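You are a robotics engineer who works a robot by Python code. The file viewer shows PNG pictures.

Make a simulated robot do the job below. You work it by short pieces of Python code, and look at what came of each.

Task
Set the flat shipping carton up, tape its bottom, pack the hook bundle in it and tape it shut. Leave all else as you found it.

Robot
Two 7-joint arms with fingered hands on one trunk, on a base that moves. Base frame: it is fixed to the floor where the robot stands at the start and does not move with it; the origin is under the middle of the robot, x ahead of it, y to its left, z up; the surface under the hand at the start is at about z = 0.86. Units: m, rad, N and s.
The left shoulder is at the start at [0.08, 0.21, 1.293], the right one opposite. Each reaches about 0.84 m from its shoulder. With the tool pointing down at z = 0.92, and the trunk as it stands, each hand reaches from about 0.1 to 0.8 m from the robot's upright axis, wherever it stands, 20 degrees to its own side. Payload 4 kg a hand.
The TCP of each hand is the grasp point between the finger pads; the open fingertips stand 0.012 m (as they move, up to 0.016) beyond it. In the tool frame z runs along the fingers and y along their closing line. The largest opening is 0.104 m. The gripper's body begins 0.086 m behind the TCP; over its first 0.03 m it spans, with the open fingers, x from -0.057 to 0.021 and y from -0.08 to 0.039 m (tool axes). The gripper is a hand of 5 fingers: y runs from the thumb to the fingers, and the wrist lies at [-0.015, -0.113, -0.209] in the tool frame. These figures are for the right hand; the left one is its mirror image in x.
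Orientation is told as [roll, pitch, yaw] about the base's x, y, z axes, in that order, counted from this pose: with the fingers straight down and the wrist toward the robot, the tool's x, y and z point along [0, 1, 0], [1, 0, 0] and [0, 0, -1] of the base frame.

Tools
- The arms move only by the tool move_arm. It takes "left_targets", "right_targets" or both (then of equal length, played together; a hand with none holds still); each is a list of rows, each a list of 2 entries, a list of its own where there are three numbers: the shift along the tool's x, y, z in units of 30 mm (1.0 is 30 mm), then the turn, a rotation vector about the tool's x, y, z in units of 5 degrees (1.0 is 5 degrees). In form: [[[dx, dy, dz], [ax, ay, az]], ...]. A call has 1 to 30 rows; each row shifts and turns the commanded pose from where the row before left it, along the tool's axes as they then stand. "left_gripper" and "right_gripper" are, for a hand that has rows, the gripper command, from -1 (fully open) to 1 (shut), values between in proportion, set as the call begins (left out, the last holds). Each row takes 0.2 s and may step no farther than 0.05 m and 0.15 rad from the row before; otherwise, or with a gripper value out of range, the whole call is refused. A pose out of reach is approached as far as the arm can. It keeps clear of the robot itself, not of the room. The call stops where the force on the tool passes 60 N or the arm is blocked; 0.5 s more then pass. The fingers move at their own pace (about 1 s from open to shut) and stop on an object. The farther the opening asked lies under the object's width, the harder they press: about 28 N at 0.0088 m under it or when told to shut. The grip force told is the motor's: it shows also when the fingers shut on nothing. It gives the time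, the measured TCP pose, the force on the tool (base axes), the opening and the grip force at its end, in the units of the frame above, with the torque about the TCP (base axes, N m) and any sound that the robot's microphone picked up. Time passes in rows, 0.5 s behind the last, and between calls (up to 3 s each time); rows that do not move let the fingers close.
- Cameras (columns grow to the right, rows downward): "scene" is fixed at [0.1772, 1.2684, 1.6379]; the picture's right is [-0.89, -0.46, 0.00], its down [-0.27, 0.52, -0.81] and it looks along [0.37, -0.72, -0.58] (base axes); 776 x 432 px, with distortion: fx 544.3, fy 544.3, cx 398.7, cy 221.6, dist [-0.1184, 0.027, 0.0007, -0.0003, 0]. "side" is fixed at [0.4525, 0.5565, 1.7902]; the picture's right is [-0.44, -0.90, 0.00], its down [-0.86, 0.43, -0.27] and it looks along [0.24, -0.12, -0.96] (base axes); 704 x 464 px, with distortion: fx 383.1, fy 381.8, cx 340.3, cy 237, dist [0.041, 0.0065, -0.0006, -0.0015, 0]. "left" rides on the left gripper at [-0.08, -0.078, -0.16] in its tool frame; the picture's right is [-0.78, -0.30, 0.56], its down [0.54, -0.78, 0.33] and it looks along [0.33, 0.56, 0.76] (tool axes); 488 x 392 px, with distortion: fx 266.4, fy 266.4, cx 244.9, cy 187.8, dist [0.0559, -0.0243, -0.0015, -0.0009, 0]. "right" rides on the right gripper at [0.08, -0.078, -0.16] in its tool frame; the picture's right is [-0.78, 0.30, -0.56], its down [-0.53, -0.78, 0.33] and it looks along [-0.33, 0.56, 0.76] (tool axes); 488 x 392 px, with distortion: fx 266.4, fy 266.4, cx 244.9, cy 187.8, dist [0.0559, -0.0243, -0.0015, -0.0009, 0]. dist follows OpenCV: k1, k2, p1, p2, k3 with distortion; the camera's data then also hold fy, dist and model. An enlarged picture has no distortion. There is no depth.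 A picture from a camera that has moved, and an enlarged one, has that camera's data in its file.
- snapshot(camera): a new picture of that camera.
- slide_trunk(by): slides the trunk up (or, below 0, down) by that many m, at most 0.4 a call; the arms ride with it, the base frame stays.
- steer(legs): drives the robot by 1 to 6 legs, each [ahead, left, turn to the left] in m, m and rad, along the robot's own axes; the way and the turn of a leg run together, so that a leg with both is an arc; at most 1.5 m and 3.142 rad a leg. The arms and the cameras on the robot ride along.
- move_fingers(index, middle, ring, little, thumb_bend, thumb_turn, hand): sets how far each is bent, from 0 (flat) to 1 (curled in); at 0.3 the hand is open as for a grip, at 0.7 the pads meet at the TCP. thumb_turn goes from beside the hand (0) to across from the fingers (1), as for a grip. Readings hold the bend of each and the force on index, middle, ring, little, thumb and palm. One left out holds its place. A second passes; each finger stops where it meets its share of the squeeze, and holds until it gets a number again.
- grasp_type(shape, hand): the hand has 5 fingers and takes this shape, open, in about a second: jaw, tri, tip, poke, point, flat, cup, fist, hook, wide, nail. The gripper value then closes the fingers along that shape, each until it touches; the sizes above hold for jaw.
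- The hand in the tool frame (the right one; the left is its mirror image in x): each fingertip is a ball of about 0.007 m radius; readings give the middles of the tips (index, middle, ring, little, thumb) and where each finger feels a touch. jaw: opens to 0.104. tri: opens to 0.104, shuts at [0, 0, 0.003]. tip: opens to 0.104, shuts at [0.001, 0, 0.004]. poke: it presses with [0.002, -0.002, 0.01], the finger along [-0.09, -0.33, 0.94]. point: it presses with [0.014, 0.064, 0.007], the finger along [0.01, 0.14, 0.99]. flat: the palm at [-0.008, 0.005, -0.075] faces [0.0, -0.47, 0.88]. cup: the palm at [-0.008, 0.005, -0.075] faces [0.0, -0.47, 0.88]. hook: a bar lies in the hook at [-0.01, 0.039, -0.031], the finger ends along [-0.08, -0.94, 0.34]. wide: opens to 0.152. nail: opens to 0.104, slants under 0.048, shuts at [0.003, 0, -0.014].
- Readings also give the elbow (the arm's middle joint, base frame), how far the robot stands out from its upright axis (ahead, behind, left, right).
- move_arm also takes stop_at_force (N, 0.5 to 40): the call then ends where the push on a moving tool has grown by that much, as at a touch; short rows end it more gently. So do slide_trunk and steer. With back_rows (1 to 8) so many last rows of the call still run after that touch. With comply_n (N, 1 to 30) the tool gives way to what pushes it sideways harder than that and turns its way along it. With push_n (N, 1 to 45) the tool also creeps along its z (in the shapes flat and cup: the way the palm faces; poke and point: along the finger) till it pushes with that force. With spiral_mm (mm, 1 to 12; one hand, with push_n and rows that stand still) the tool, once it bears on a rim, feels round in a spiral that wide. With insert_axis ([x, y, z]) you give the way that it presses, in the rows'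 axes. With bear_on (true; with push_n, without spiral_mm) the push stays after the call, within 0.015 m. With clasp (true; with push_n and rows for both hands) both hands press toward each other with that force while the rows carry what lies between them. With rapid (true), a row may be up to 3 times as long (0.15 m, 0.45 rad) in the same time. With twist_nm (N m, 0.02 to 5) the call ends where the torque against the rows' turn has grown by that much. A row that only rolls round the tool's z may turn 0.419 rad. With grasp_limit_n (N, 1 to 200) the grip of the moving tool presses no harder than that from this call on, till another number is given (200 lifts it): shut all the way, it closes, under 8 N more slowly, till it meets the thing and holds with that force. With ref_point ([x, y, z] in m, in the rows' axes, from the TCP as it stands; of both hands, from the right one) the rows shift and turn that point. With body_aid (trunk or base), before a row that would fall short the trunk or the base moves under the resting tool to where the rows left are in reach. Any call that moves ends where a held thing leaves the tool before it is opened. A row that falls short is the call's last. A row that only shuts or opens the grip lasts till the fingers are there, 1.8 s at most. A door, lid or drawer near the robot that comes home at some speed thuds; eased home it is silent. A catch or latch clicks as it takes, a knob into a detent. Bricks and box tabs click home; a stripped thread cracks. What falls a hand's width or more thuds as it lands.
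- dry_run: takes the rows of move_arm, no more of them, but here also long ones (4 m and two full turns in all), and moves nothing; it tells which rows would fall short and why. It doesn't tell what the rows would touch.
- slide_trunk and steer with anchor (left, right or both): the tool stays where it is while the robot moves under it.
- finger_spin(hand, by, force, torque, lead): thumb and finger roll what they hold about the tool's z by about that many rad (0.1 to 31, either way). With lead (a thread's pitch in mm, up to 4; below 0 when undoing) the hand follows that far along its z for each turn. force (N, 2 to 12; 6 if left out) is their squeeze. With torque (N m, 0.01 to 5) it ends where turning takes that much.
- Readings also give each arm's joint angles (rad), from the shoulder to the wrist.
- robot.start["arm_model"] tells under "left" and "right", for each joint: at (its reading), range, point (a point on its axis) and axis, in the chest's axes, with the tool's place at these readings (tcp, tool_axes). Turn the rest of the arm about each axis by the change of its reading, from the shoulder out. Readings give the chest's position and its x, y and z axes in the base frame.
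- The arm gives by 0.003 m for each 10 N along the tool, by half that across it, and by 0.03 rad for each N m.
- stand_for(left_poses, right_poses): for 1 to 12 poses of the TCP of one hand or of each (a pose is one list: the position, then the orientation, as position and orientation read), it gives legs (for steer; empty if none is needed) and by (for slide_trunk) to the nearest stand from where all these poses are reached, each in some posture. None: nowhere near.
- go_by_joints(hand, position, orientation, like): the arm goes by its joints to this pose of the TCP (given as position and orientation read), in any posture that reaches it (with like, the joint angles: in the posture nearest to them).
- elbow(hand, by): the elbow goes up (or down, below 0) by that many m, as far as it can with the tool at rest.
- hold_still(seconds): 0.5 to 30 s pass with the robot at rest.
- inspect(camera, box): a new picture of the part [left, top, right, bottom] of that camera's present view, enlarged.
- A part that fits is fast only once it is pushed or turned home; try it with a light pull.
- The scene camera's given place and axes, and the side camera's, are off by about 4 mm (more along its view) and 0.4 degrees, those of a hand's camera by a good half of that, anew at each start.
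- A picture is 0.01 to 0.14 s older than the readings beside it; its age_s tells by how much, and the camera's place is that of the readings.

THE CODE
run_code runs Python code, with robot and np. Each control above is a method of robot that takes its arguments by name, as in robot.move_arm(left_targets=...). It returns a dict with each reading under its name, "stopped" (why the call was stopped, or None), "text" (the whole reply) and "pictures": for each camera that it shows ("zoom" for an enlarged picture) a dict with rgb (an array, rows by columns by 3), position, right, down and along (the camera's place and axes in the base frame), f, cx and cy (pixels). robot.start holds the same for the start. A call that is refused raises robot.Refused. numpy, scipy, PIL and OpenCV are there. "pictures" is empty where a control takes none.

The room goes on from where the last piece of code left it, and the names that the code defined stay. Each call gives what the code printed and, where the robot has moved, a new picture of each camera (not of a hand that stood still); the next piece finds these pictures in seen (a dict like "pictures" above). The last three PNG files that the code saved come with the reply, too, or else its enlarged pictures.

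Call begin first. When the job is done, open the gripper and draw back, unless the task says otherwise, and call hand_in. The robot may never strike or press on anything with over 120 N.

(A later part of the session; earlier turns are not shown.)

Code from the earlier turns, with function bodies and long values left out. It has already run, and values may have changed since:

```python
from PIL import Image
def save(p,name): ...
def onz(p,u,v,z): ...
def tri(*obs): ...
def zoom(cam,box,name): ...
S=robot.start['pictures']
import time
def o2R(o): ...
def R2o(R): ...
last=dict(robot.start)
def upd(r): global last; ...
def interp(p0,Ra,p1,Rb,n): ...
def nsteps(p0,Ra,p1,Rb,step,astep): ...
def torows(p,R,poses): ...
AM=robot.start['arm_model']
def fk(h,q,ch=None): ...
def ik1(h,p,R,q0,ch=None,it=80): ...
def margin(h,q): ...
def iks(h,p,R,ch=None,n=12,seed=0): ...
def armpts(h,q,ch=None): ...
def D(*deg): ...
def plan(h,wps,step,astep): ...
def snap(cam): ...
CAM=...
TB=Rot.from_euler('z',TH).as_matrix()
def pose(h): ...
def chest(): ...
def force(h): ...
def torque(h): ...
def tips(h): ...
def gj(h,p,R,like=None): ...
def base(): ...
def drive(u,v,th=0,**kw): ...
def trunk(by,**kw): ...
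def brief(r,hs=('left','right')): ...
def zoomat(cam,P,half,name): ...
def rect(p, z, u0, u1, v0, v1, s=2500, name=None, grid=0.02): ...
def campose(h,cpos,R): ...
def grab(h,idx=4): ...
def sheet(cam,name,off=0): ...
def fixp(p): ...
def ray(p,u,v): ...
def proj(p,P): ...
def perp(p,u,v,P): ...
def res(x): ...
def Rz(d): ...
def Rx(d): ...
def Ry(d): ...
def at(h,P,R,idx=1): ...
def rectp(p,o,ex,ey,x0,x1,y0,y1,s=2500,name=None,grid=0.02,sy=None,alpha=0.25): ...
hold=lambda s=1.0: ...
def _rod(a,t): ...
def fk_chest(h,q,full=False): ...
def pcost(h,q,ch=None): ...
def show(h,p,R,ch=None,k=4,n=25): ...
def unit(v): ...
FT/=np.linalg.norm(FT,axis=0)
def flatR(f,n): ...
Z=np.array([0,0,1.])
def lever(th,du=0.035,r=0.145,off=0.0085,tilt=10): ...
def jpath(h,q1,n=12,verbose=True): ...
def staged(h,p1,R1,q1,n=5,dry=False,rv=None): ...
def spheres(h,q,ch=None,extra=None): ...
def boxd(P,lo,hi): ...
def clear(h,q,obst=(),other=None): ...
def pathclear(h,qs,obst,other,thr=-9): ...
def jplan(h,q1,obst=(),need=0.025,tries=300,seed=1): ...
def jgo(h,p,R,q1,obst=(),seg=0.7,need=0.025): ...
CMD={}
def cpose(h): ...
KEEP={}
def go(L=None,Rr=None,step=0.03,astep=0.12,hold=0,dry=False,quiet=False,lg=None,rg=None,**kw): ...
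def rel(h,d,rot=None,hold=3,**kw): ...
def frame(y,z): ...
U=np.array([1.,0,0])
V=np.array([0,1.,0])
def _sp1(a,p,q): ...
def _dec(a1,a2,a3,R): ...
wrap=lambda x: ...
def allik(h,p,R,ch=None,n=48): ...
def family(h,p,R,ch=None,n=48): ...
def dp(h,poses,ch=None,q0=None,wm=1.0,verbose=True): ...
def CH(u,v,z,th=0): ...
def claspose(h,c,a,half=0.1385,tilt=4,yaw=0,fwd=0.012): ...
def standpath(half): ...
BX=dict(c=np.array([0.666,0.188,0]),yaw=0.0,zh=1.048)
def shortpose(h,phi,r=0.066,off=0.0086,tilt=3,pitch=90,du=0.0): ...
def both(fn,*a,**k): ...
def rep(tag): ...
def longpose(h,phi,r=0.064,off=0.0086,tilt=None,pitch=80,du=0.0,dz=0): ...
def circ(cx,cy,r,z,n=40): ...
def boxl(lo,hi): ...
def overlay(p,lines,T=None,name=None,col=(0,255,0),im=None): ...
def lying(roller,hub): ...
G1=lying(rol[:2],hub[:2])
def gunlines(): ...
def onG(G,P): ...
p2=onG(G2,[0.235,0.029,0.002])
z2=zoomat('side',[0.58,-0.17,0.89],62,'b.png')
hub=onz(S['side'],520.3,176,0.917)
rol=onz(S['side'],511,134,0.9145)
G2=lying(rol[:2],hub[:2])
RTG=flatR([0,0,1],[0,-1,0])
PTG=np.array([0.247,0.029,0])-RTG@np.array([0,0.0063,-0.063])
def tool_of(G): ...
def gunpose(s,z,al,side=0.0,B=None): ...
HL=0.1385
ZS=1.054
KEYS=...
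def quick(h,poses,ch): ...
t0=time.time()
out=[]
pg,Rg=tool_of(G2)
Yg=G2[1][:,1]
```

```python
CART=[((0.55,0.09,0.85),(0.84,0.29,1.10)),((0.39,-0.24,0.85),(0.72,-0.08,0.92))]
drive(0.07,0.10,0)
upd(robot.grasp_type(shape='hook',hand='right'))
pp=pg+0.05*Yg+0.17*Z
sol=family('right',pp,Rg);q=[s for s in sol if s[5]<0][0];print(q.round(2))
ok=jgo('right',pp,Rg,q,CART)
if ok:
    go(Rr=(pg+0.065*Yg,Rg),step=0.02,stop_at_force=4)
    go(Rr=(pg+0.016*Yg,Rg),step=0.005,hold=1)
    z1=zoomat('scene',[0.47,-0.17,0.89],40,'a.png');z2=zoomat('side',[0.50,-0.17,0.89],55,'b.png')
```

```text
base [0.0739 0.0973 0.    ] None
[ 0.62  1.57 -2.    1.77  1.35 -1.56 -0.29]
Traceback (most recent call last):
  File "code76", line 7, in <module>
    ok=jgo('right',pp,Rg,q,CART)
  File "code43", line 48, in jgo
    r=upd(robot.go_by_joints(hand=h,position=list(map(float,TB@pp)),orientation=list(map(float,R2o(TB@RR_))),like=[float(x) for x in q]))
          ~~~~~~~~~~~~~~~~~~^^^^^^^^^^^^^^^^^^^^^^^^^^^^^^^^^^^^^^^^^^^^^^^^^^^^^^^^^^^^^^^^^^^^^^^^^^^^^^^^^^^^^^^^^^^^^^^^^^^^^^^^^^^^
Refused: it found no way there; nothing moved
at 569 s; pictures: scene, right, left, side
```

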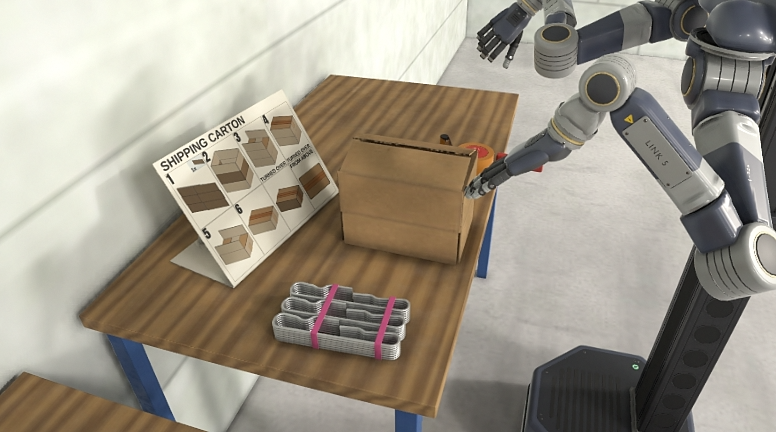

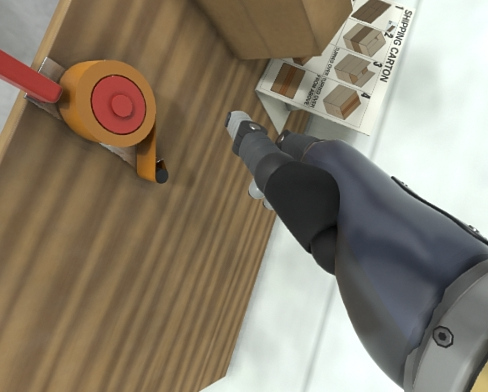

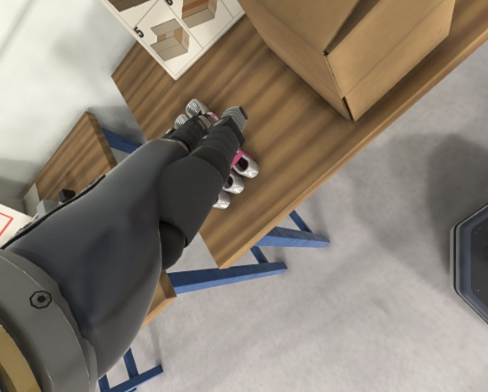

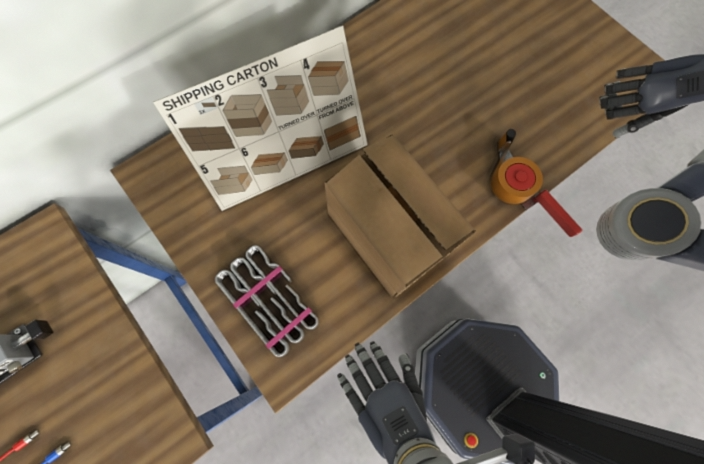

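```python
def segd(P,a,b):
    t=np.clip((P-a)@(b-a)/((b-a)@(b-a)),0,1); return np.linalg.norm(P-a-t*(b-a))
def camgap(h,q):
    P,T,pts,ax=fk_chest(h,q,True); c=P+T@(CAM[h][0]-0.01*CAM[h][1]); return segd(c,pts[5],pts[5]+ax[4]*(-1 if h=='right' else 1)*0.26)
print([round(camgap('right',np.array(x)),3) for x in([0.75,0.635,-0.84,1.5,0.4,-1.925,-1.45],[-0.138,1.005,1.199,0.869,-0.515,-1.974,-2.454],[0,1,1,1,0,-1.9,-1.9],[0,1,1,1,0,-1.5,-1.6],[0,1,1,1,0,0,0])])
_clear=clear
def clear(h,q,obst=(),other=None): return min(_clear(h,q,obst,other),camgap(h,q)-0.065)
def pcost(h,q,ch=None):
    rg=np.array(AM[h]['range']); m=np.minimum(q-rg[:,0],rg[:,1]-q)
    P,T,pts,ax=fk_chest(h,q,True); e=pts[3]; s=1 if h=='left' else -1
    cg=segd(P+T@(CAM[h][0]-0.01*CAM[h][1]),pts[5],pts[5]+ax[4]*s*0.26)
    return np.sum(np.maximum(0,0.5-m)**2)*6+90*max(0,0.30-s*e[1])**2+0.05*np.sum(q[[2,4,6]]**2)+2000*max(0,0.095-cg)**2
def jgo(h,p,R,q1,obst=(),seg=0.7,need=0.025):
    q1,e=ik1(h,p,R,q1); assert e<2e-3,e
    for attempt in range(4):
        qs=jplan(h,q1,obst,need,seed=attempt)
        if qs is None: print('no path'); return False
        try:
            for a,b in zip(qs[:-1],qs[1:]):
                n=max(1,int(np.ceil(np.abs(b-a).max()/seg)))
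                for i in range(1,n+1):
                    q=a+(b-a)*i/n; pp,RR_=(np.array(p,float),R) if (b is qs[-1] and i==n) else fk(h,q)
                    r=upd(robot.go_by_joints(hand=h,position=list(map(float,TB@pp)),orientation=list(map(float,R2o(TB@RR_))),like=[float(x) for x in q]))
                    dq=np.abs(np.array(last[h+'_joint angles'])-q).max()
                    if r['stopped'] or dq>0.6: print('jgo halted',r['stopped'],dq,q.round(2),last[h+'_joint angles']); return False
        except robot.Refused as ex:
            print('refused at',q.round(2),'camgap',round(camgap(h,q),3)); return False
        CMD.pop(h,None); brief({},(h,)); print('  q',last[h+'_joint angles'],'elbow',(TB.T@last[h+'_elbow']).round(2)); return True
hold(0.5);print(last['right_joint angles'])
qn=np.array(last['right_joint angles']);print([round(camgap('right',qn+(q-qn)*f),3) for f in np.linspace(0,1,6)])
ok=jgo('right',pp,Rg,q,CART)
```

```text
[np.float64(0.018), np.float64(0.08), np.float64(0.038), np.float64(0.058), np.float64(0.111)]
[-0.396, 1.335, 1.306, 1.848, -0.682, -1.906, -2.564]
[np.float64(0.089), np.float64(0.058), np.float64(0.032), np.float64(0.052), np.float64(0.086), np.float64(0.107)]
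refused at [ 0.37  1.72 -1.01  1.81  0.86 -1.06 -1.34] camgap 0.094
at 575 s; pictures: scene, right, side
```

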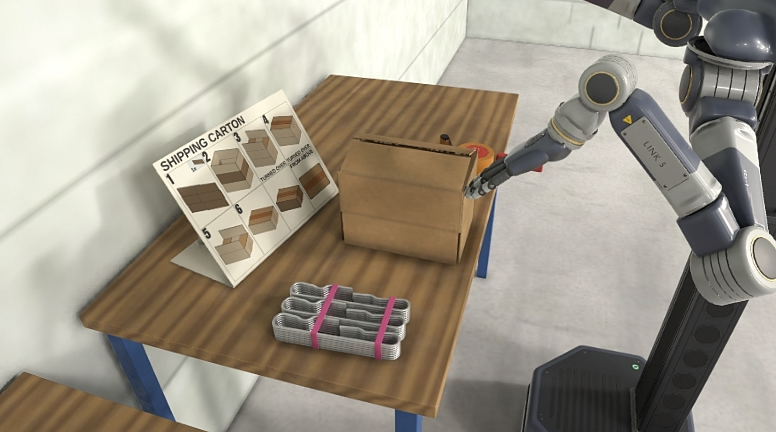

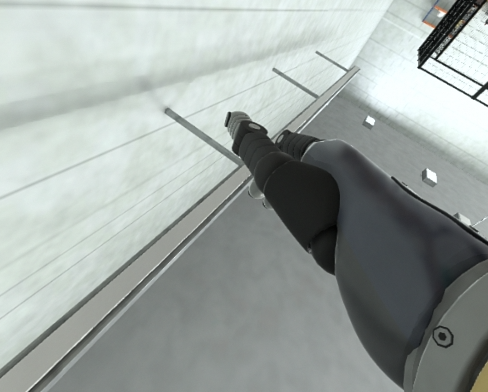

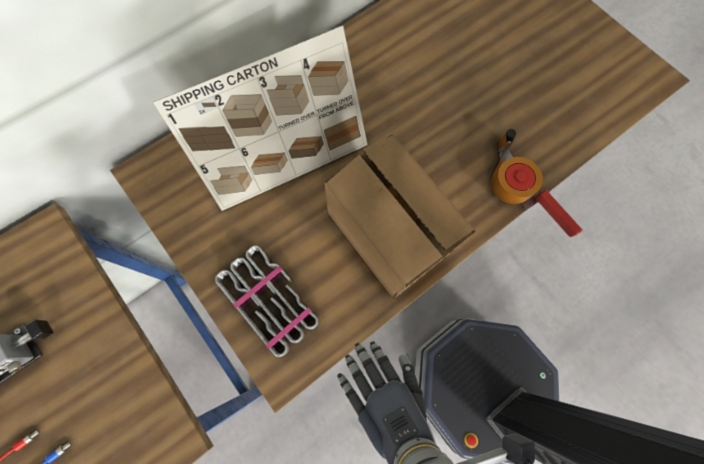

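```python
clear=_clear
def pcost(h,q,ch=None):
    rg=np.array(AM[h]['range']); m=np.minimum(q-rg[:,0],rg[:,1]-q)
    P,T,pts,ax=fk_chest(h,q,True); e=pts[3]; s=1 if h=='left' else -1
    cg=segd(P+T@(CAM[h][0]-0.01*CAM[h][1]),pts[5],pts[5]+ax[4]*s*0.26)
    return np.sum(np.maximum(0,0.5-m)**2)*6+90*max(0,0.30-s*e[1])**2+0.05*np.sum(q[[2,4,6]]**2)+200*max(0,0.08-cg)**2
def jgo(h,p,R,q1,obst=(),seg=0.7,need=0.025):
    q1,e=ik1(h,p,R,q1); assert e<2e-3,e
    qs=jplan(h,q1,obst,need)
    if qs is None: print('no path'); return False
    for a,b in zip(qs[:-1],qs[1:]):
        n=max(1,int(np.ceil(np.abs(b-a).max()/seg))); f=0
        while f<1-1e-6:
            for df in(1/n,0.5/n,1.4/n,0.25/n,1.9/n):
                g=min(1,f+df); g=1 if g>0.97 else g; q=a+(b-a)*g; pp_,RR_=(np.array(p,float),R) if (b is qs[-1] and g==1) else fk(h,q)
                try:
                    r=upd(robot.go_by_joints(hand=h,position=list(map(float,TB@pp_)),orientation=list(map(float,R2o(TB@RR_))),like=[float(x) for x in q])); break
                except robot.Refused as ex: print(' refused',q.round(2),pp_.round(2))
            else: return False
            f=g; dq=np.abs(np.array(last[h+'_joint angles'])-q).max()
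            if r['stopped'] or dq>0.6: print('jgo halted',r['stopped'],dq,q.round(2),last[h+'_joint angles']); return False
    CMD.pop(h,None); brief({},(h,)); print('  q',last[h+'_joint angles'],'elbow',(TB.T@last[h+'_elbow']).round(2)); return True
hold(0.5);brief({},('right',));print(last['right_joint angles'])
ok=jgo('right',pp,Rg,np.array([0.8,1.3,-1.6,1.77,1.1,-1.7,-0.6]),CART)
```

```text
R p [0.4485 0.1056 1.7632] o [-162.4   14.8   73. ] F [ 0.6 -0.8 -0.8] T [0.01 0.03 0.  ] w 0.0399 g 0.1 ff [0.0, 0.0, 0.0, 0.1, 0.0, 0.0]
[0.318, 1.838, -0.539, 1.841, 0.616, -0.787, -1.782]
R p [ 0.4506 -0.1684  1.0343] o [-0.3 61.9 84.7] F [-0.4 -0.1 -0.1] T [ 0.01  0.02 -0.01] w 0.0399 g 0.0 ff [0.1, 0.1, 0.1, 0.1, 0.0, 0.1]
  q [0.668, 1.506, -1.89, 1.801, 1.292, -1.689, -0.307] elbow [ 0.38 -0.31  1.32]
at 581 s; pictures: scene, right, side
```

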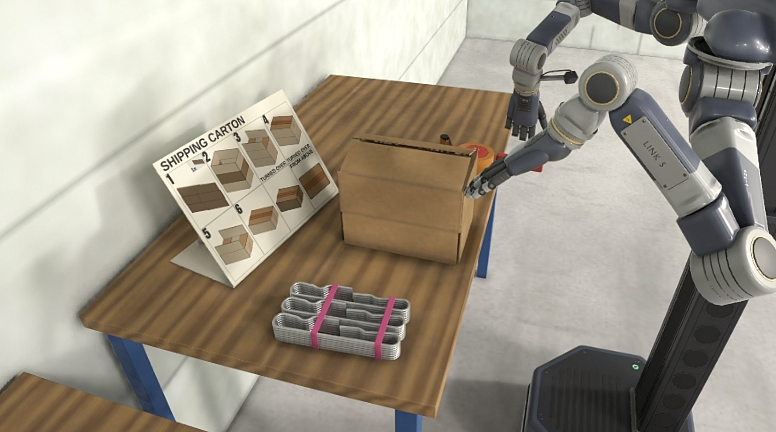

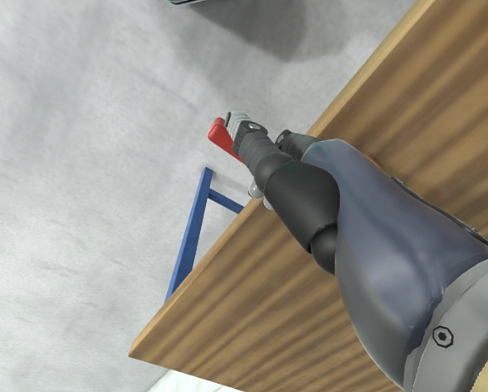

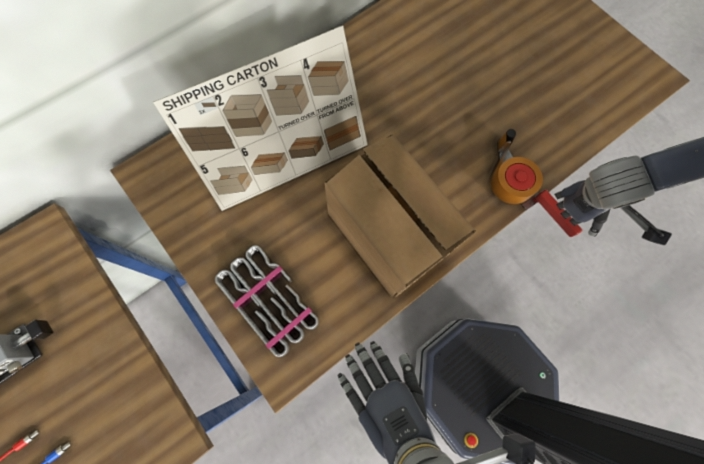

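```python
go(Rr=(pg+0.068*Yg+0.15*Z,Rg),quiet=True)
go(Rr=(pg+0.068*Yg,Rg),step=0.02,stop_at_force=4)
go(Rr=(pg+0.016*Yg,Rg),step=0.005,hold=1)
z1=zoomat('scene',[0.47,-0.17,0.89],40,'a.png');z2=zoomat('side',[0.50,-0.17,0.89],55,'b.png');overlay(z2,gunlines(),G2,'b.png');
```

```text
R p [ 0.4523 -0.1487  0.8634] o [ 0.2 62.1 85. ] F [0.3 0.5 0.6] T [ 0.    0.01 -0.02] w 0.0399 g 0.1 ff [0.1, 0.0, 0.0, 0.0, 0.1, 0.1]
stops so far 1
R p [ 0.4484 -0.2064  0.8642] o [ 0.1 62.1 85. ] F [-0.1  0.  -0.6] T [ 0.    0.   -0.03] w 0.0399 g 0.1 ff [0.1, 0.1, 0.0, 0.0, 0.2, 0.0]
stops so far 1
at 591 s; pictures: scene, right, side, a.png, b.png
```

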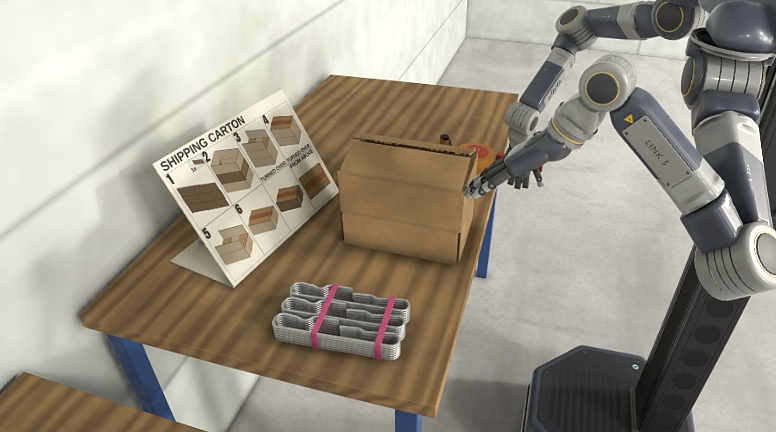

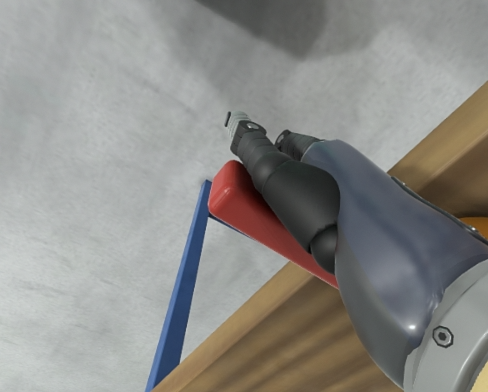

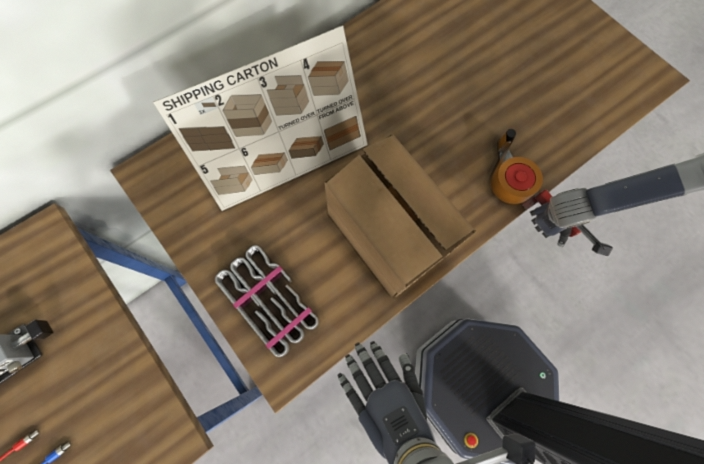

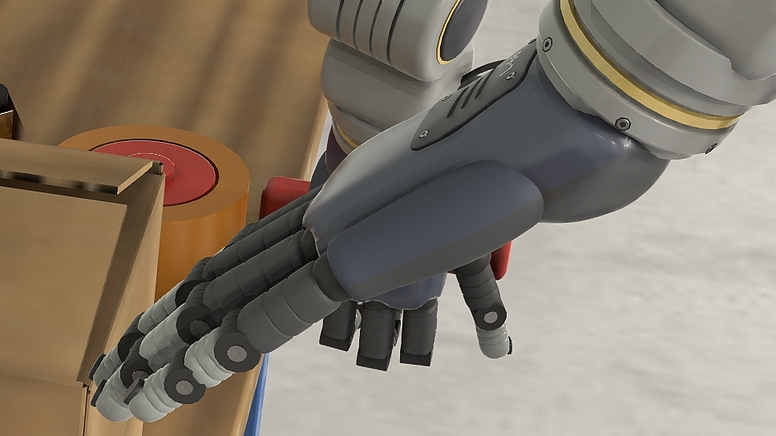

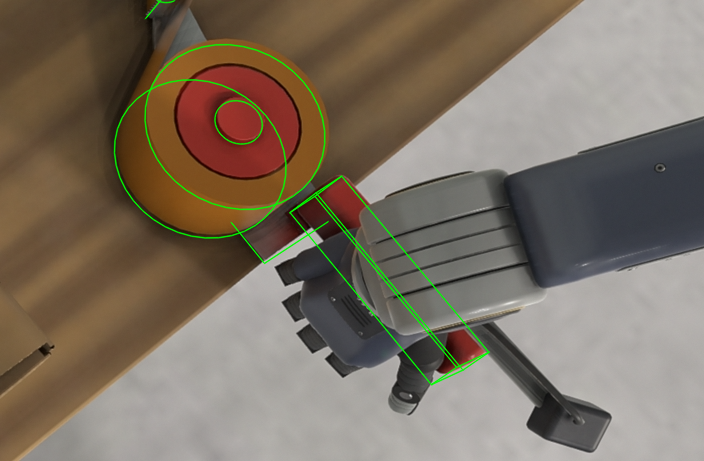

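```python
go(Rr=(pg+0.012*Yg,Rg),step=0.002,hold=0,quiet=True)
go(Rr=(None,None),rg=1,hold=8);print(last['right_fingertips'],last['right_bend'])
z2=zoomat('side',[0.55,-0.17,0.89],65,'b.png');overlay(z2,gunlines(),G2,'b.png');
```

```text
R p [ 0.4483 -0.2071  0.8657] o [ 0.  61.6 85.2] F [-0.3  0.3  0. ] T [-0.07  0.01  0.  ] w 0.0089 g 28.4 ff [0.0, 1.4, 0.0, 0.0, 0.6, 0.0]
stops so far 1
[[0.0066, 0.005, -0.0547], [-0.0102, 0.0046, -0.0535], [-0.027, 0.004, -0.044], [-0.0443, 0.006, -0.0423], [0.0398, 0.0526, -0.0433]] [0.96, 0.96, 0.86, 0.8, 0.81, 0.13]
at 595 s; pictures: scene, right, side, b.png
```

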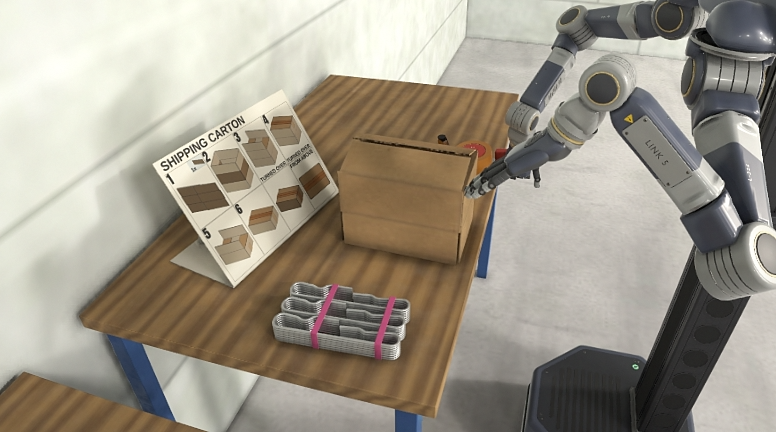

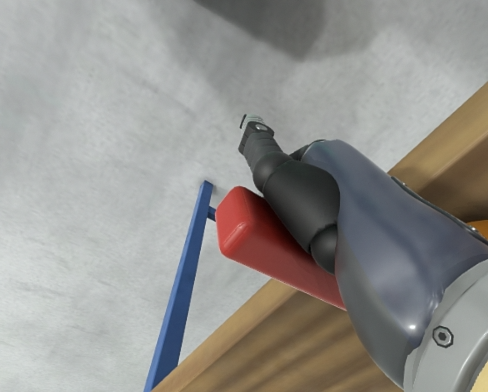

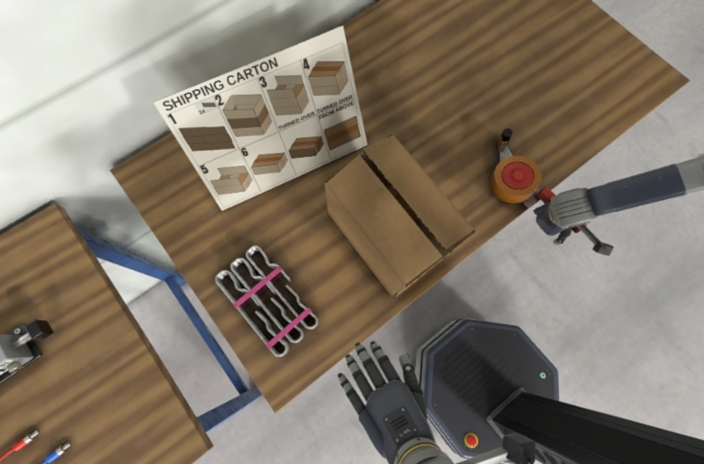

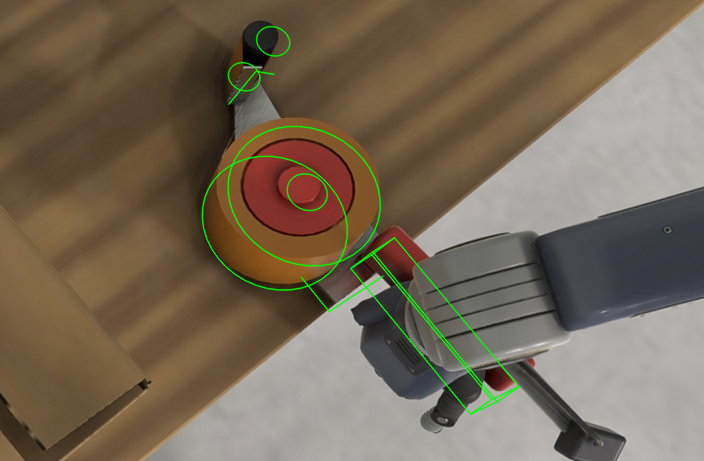

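```python
go(Rr=(None,None),rg=-1,hold=8);print(last['right_fingertips'],last['right_bend'])
go(Rr=(pg+0.02*Yg,Rg),step=0.004,hold=0,quiet=True)
z2=zoomat('side',[0.55,-0.17,0.89],65,'b.png');overlay(z2,gunlines(),G2,'b.png');
go(L=([0.40,0.33,1.0],D(0,-10,-55)),dry=True)
```

```text
R p [ 0.4481 -0.2059  0.8636] o [ 0.  61.7 85.1] F [ 0.7 -0.2 -1.1] T [-0.01  0.01  0.  ] w 0.0402 g 0.1 ff [0.0, 0.0, 0.0, 0.0, 0.0, 0.0]
stops so far 1
[[0.0077, 0.0324, -0.0165], [-0.0099, 0.0367, -0.0104], [-0.0278, 0.0314, -0.0161], [-0.0468, 0.0207, -0.0302], [0.0486, 0.048, -0.0407]] [0.6, 0.52, 0.58, 0.67, 0.76, 0.14]
['every row is in reach']
at 598 s; pictures: scene, right, side, b.png
```

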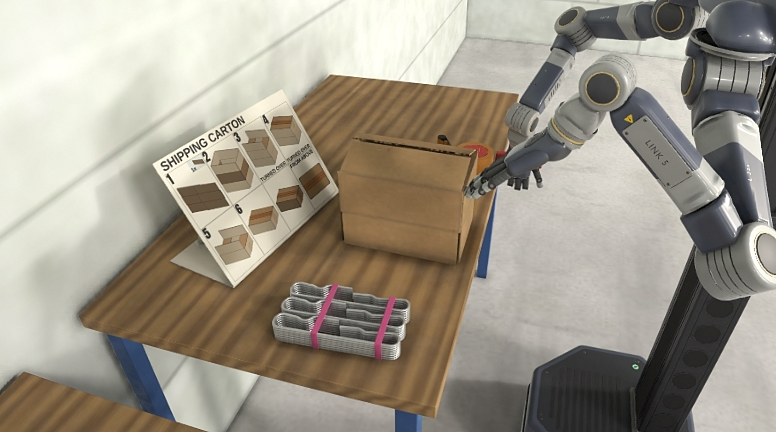

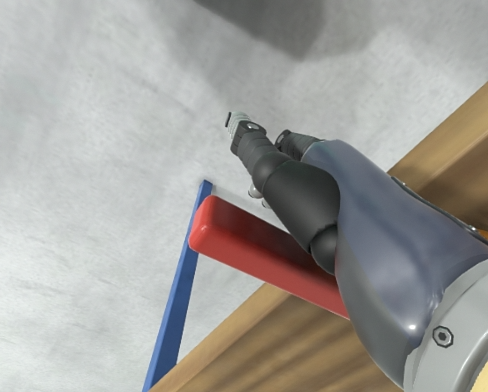

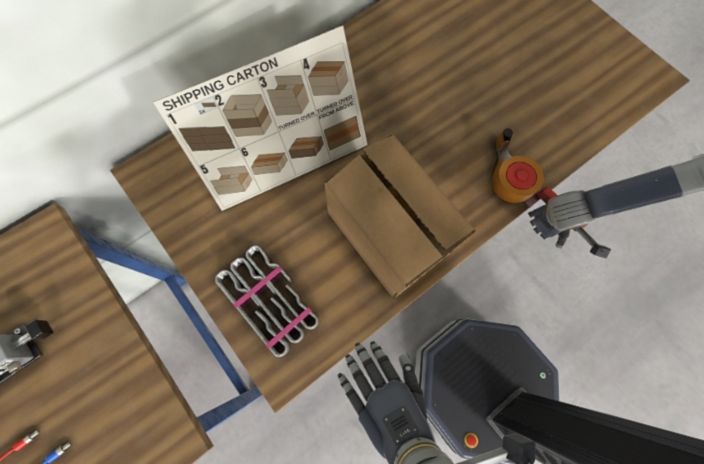

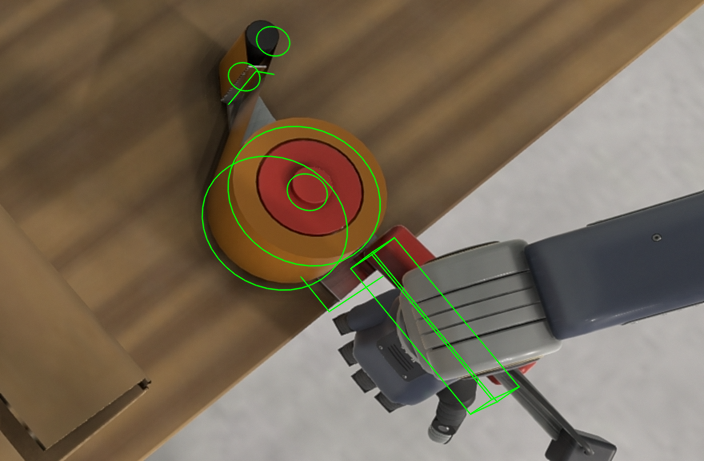

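```python
hub=onz(z2,310,186,0.917);rol=onz(z2,262,36,0.9145);G2=lying(rol[:2],hub[:2]);print(G2);Yg=G2[1][:,1]
def setgrip(X0,fc,nc):
    global PTG
    PTG=np.array([X0,0.029,0])-RTG@(FT@np.array([0,fc,nc]))
setgrip(0.260,-0.004,-0.052)
pg,Rg=tool_of(G2)
go(Rr=[(pg+0.02*Yg,Rg),(pg,Rg)],step=0.004,hold=2);save(snap('right'),'a.png')
go(Rr=(None,None),rg=1,hold=8);print(last['right_fingertips'],last['right_bend'])
z2=zoomat('side',[0.55,-0.17,0.89],65,'b.png');overlay(z2,gunlines(),G2,'b.png');
```

```text
(array([ 0.7032, -0.2079,  0.888 ]), array([[-1.    ,  0.0043, -0.    ],
       [ 0.0043,  1.    , -0.    ],
       [ 0.    , -0.    , -1.    ]]))
R p [ 0.4426 -0.2294  0.8842] o [ 0.7 62.  90.2] F [-0.2 -1.3 -1.3] T [-0.05  0.06 -0.03] w 0.0402 g 0.1 ff [0.0, 0.0, 0.0, 1.5, 0.0, 0.0]
stops so far 1
R p [ 0.4425 -0.2296  0.8845] o [ 0.4 61.9 90. ] F [ 0.5 -0.5 -0.2] T [-0.02  0.01 -0.02] w 0.0177 g 12.6 ff [0.0, 1.2, 0.0, 0.0, 0.0, 0.0]
stops so far 1
[[0.0075, 0.0066, -0.0413], [-0.0103, 0.0061, -0.0449], [-0.0279, 0.0106, -0.0312], [-0.0445, 0.0131, -0.0362], [0.0386, 0.0532, -0.0443]] [0.87, 0.9, 0.78, 0.74, 0.83, 0.13]
at 603 s; pictures: scene, right, side, a.png, b.png
```

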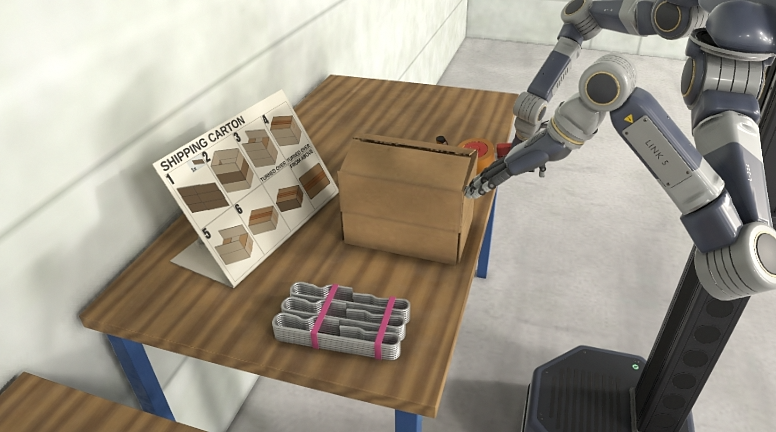

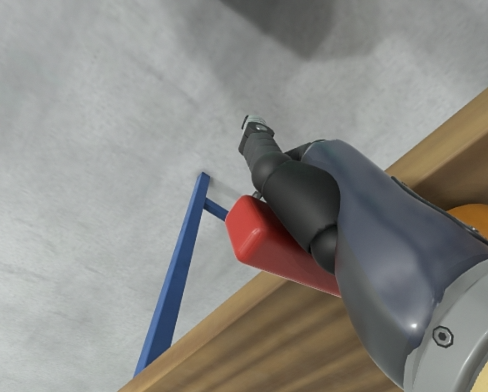

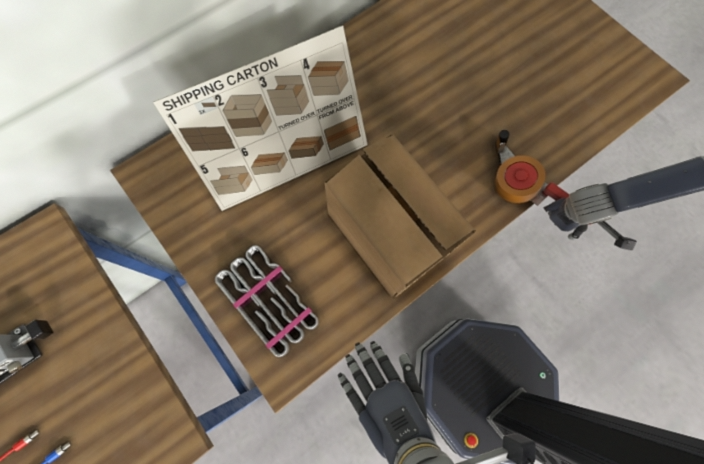

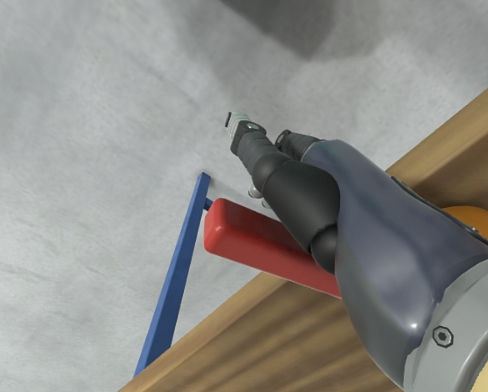

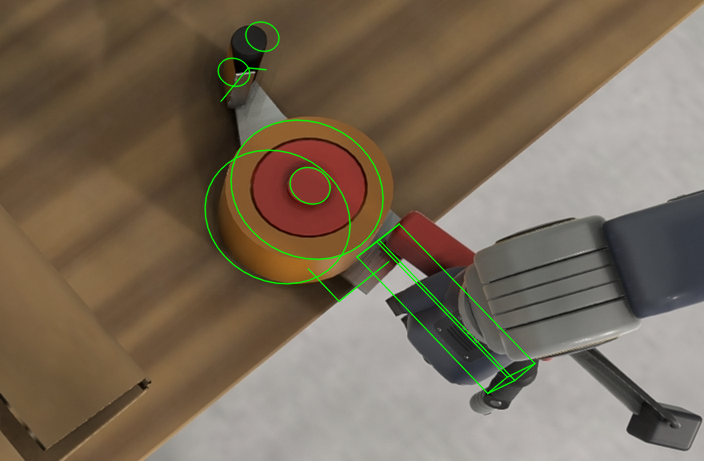

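```python
go(Rr=(None,None),rg=-1,hold=5,quiet=True)
go(Rr=[(pg+0.07*Yg,Rg),(pg+0.07*Yg+0.2*Z,Rg)],step=0.015,quiet=True)
go(L=([0.33,0.52,1.02],D(0,0,10)),quiet=True)
ph=np.array([0.55,-0.02,1.22]);dcam=unit(TB.T@S['scene']['position']-ph)
yy=unit(np.cross(Z,-dcam));Rv=np.stack([dcam,yy,np.cross(dcam,yy)],1);print(np.degrees(R2o(Rv)))
go(Rr=(ph,Rv),hold=1)
upd(robot.grasp_type(shape='jaw',hand='right'))
ims=[]
for b,tb,tt in((0.0,0.0,1),(0.5,0.3,1),(0.7,0.6,1),(0.85,0.6,1),(1.0,0.6,1),(0.85,0.9,0.5)):
    upd(robot.move_fingers(index=b,middle=b,ring=b,little=b,thumb_bend=tb,thumb_turn=tt,hand='right'));hold(0.7)
    p,R=pose('right');z=zoomat('scene',p+R@[0,0.01,-0.04],45,'a.png')
    ims.append(rectp(z,p+R@[0.005,0,0],R[:,1],-R[:,2],-0.10,0.12,-0.03,0.13,s=2200,grid=0.02));print(b,tb,tt,last['right_bend'],last['right_fingertips'])
Image.fromarray(np.vstack([np.hstack(ims[:3]),np.hstack(ims[3:])])).save('a.png')
```

```text
[18.6983  0.      5.8377]
R p [ 0.551  -0.0207  1.2191] o [18.6 -0.1  5.8] F [ 0.1 -0.4 -1.7] T [0.02 0.03 0.01] w 0.04 g 0.1 ff [0.0, 0.0, 0.0, 0.1, 0.1, 0.0]
stops so far 1
0.0 0.0 1 [0.0, 0.0, 0.0, 0.0, 0.01, 0.96] [[0.0123, 0.0962, -0.0246], [-0.0115, 0.1061, -0.0186], [-0.0333, 0.0963, -0.0241], [-0.0537, 0.0758, -0.0359], [0.0016, -0.079, -0.0077]]
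0.5 0.3 1 [0.5, 0.46, 0.5, 0.46, 0.33, 0.97] [[0.0062, 0.0324, 0.0036], [-0.011, 0.0385, 0.0058], [-0.0276, 0.0346, -0.0001], [-0.0447, 0.0403, -0.0125], [-0.0005, -0.059, 0.0023]]
0.7 0.6 1 [0.7, 0.7, 0.7, 0.7, 0.62, 1.0] [[0.0064, 0.0065, 0.0042], [-0.0116, 0.0071, 0.0042], [-0.0271, 0.0081, -0.0007], [-0.0429, 0.0098, -0.0132], [-0.0004, -0.0213, 0.003]]
0.85 0.6 1 [0.81, 0.85, 0.85, 0.84, 0.61, 1.0] [[0.0043, -0.0136, -0.017], [-0.0088, -0.0132, -0.0282], [-0.0238, -0.0156, -0.0311], [-0.0347, -0.0133, -0.0378], [-0.0004, -0.0213, 0.003]]
1.0 0.6 1 [0.93, 1.0, 1.0, 1.0, 0.45, 1.0] [[0.0044, -0.0147, -0.0461], [-0.0088, -0.007, -0.057], [-0.0249, -0.0109, -0.0624], [-0.0359, -0.0102, -0.0664], [-0.0001, -0.0208, 0.0032]]
0.85 0.9 0.5 [0.89, 0.85, 0.85, 0.86, 0.96, 0.74] [[0.0052, -0.0158, -0.0357], [-0.0094, -0.0136, -0.0281], [-0.0239, -0.0157, -0.0306], [-0.0325, -0.014, -0.0385], [0.0318, 0.0244, -0.0211]]
at 628 s; pictures: scene, right, left, side, a.png
```

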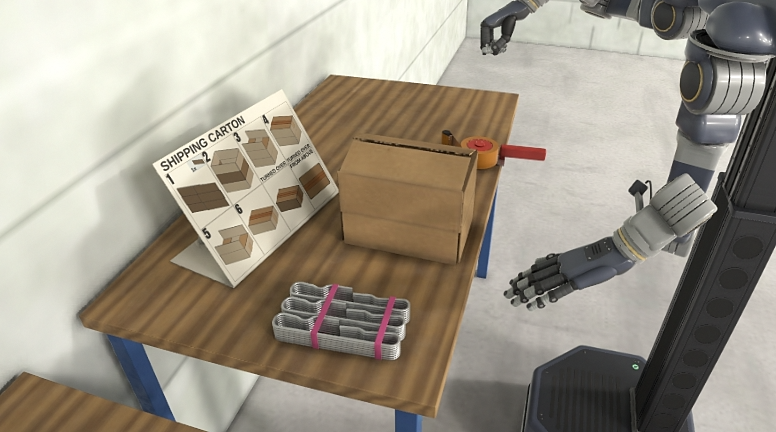

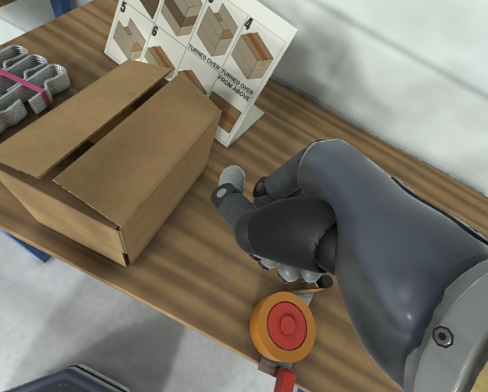

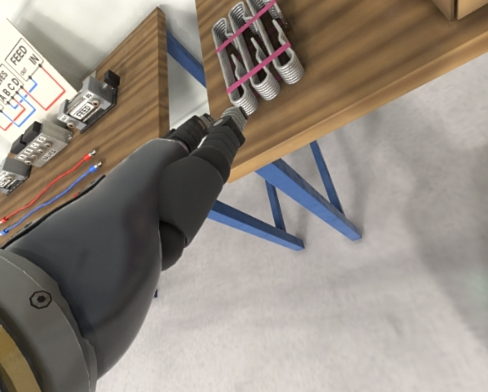

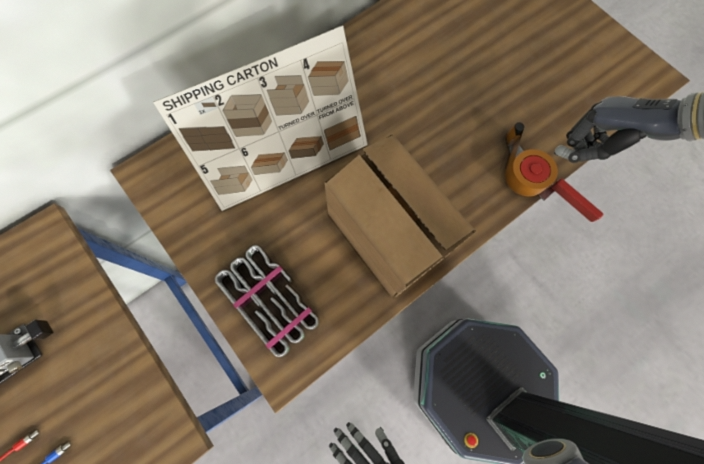

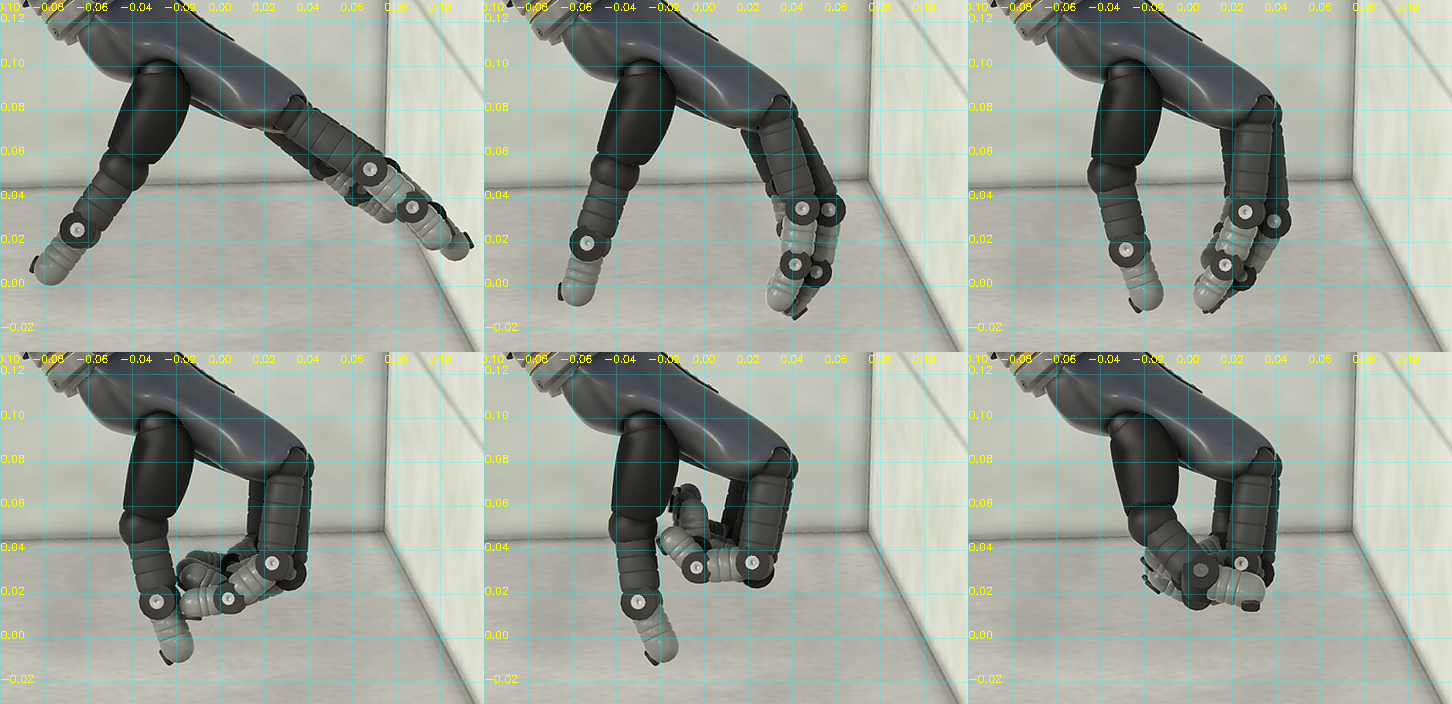

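```python
upd(robot.grasp_type(shape='jaw',hand='right'))
z1=zoomat('scene',[0.55,-0.2,0.89],45,'a.png');z2=zoomat('side',[0.55,-0.2,0.89],60,'b.png')
hub=onz(S['side'],536,168,0.917);rol=onz(S['side'],519,128,0.9145);G2=lying(rol[:2],hub[:2]);print(G2)
overlay(z1,gunlines(),G2,'a.png');overlay(z2,gunlines(),G2,'b.png');
```

```text
(array([ 0.6957, -0.2394,  0.888 ]), array([[-0.9971, -0.0758, -0.    ],
       [-0.0758,  0.9971, -0.    ],
       [ 0.    ,  0.    , -1.    ]]))
at 629 s; pictures: scene, right, side, a.png, b.png
```

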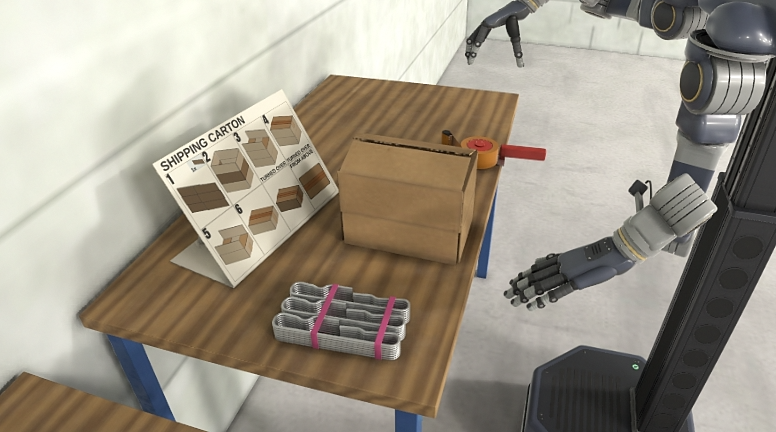

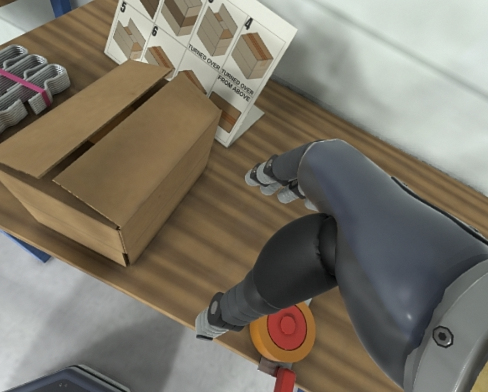

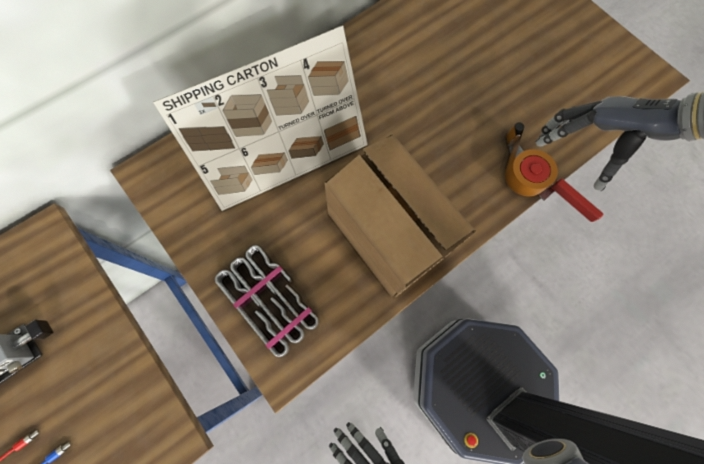

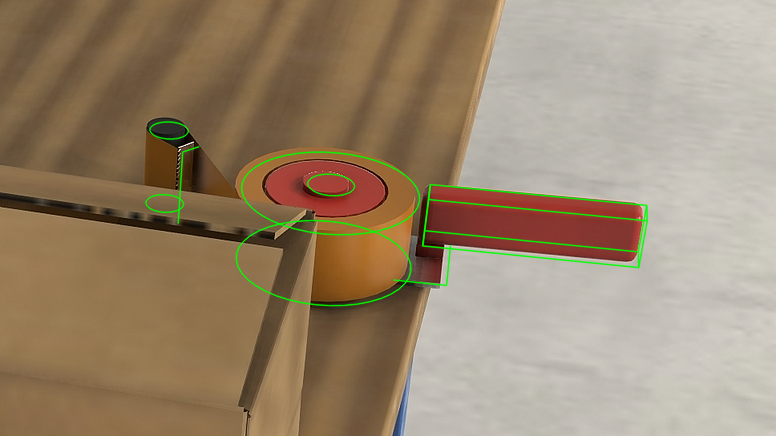

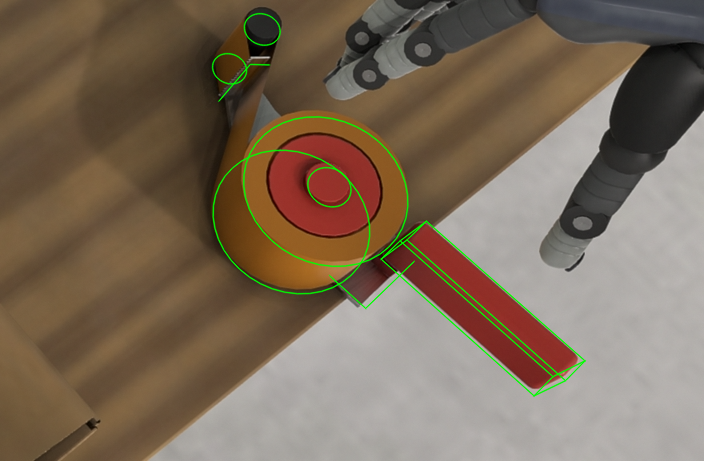

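```python
hub=onz(z2,327,183,0.917);rol=onz(z2,264,25,0.9145);G2=lying(rol[:2],hub[:2]);print(G2)
RTG=np.eye(3);PTG=np.array([0.243,0.029,0])-np.array([0,0.001,-0.053])
pg,Rg=tool_of(G2)
r=go(Rr=[(pg+0.2*Z,Rg),(pg,Rg)],dry=True)
if 'every row' in r['text']:
    go(Rr=[(pg+0.2*Z,Rg),(pg+0.04*Z,Rg)],quiet=True)
    go(Rr=(pg,Rg),step=0.004,stop_at_force=3);print(last['right_joint angles'])
    def mf(h,**k):
        r=upd(robot.move_fingers(hand=h,**k));hold(0.6);print(last[h+'_bend'],last[h+'_finger forces'],force(h).round(1),torque(h).round(2),r['stopped'])
    mf('right',index=0.6,middle=0.6,ring=0.6,little=0.6,thumb_bend=0.5,thumb_turn=1);save(snap('right'),'a.png')
    mf('right',index=0.72,middle=0.72,ring=0.72,little=0.72,thumb_bend=0.58);save(snap('right'),'b.png')
```

```text
(array([ 0.6969, -0.2427,  0.888 ]), array([[-0.9986, -0.0527, -0.    ],
       [-0.0527,  0.9986, -0.    ],
       [ 0.    ,  0.    , -1.    ]]))
['every row is in reach']
R p [ 0.4523 -0.2258  0.8347] o [-0.1  0.  92.9] F [ 0.4 -0.3  0. ] T [ 0.03  0.06 -0.04] w 0.1029 g 0.0 ff [0.0, 0.0, 0.0, 0.1, 0.0, 0.1]
stops so far 1
[1.335, 0.817, -1.637, 1.098, 1.548, -1.36, -1.899]
[0.58, 0.6, 0.6, 0.6, 0.51, 1.0] [0.0, 0.0, 0.0, 0.1, 0.1, 0.0] [ 0.2  0.4 -0.4] [ 0.02  0.03 -0.01] None
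[0.72, 0.72, 0.72, 0.72, 0.58, 1.0] [0.0, 0.0, 0.0, 0.0, 0.0, 0.1] [-0.7  0.5  0.3] [0.03 0.   0.01] None
at 640 s; pictures: scene, right, side, a.png, b.png
```

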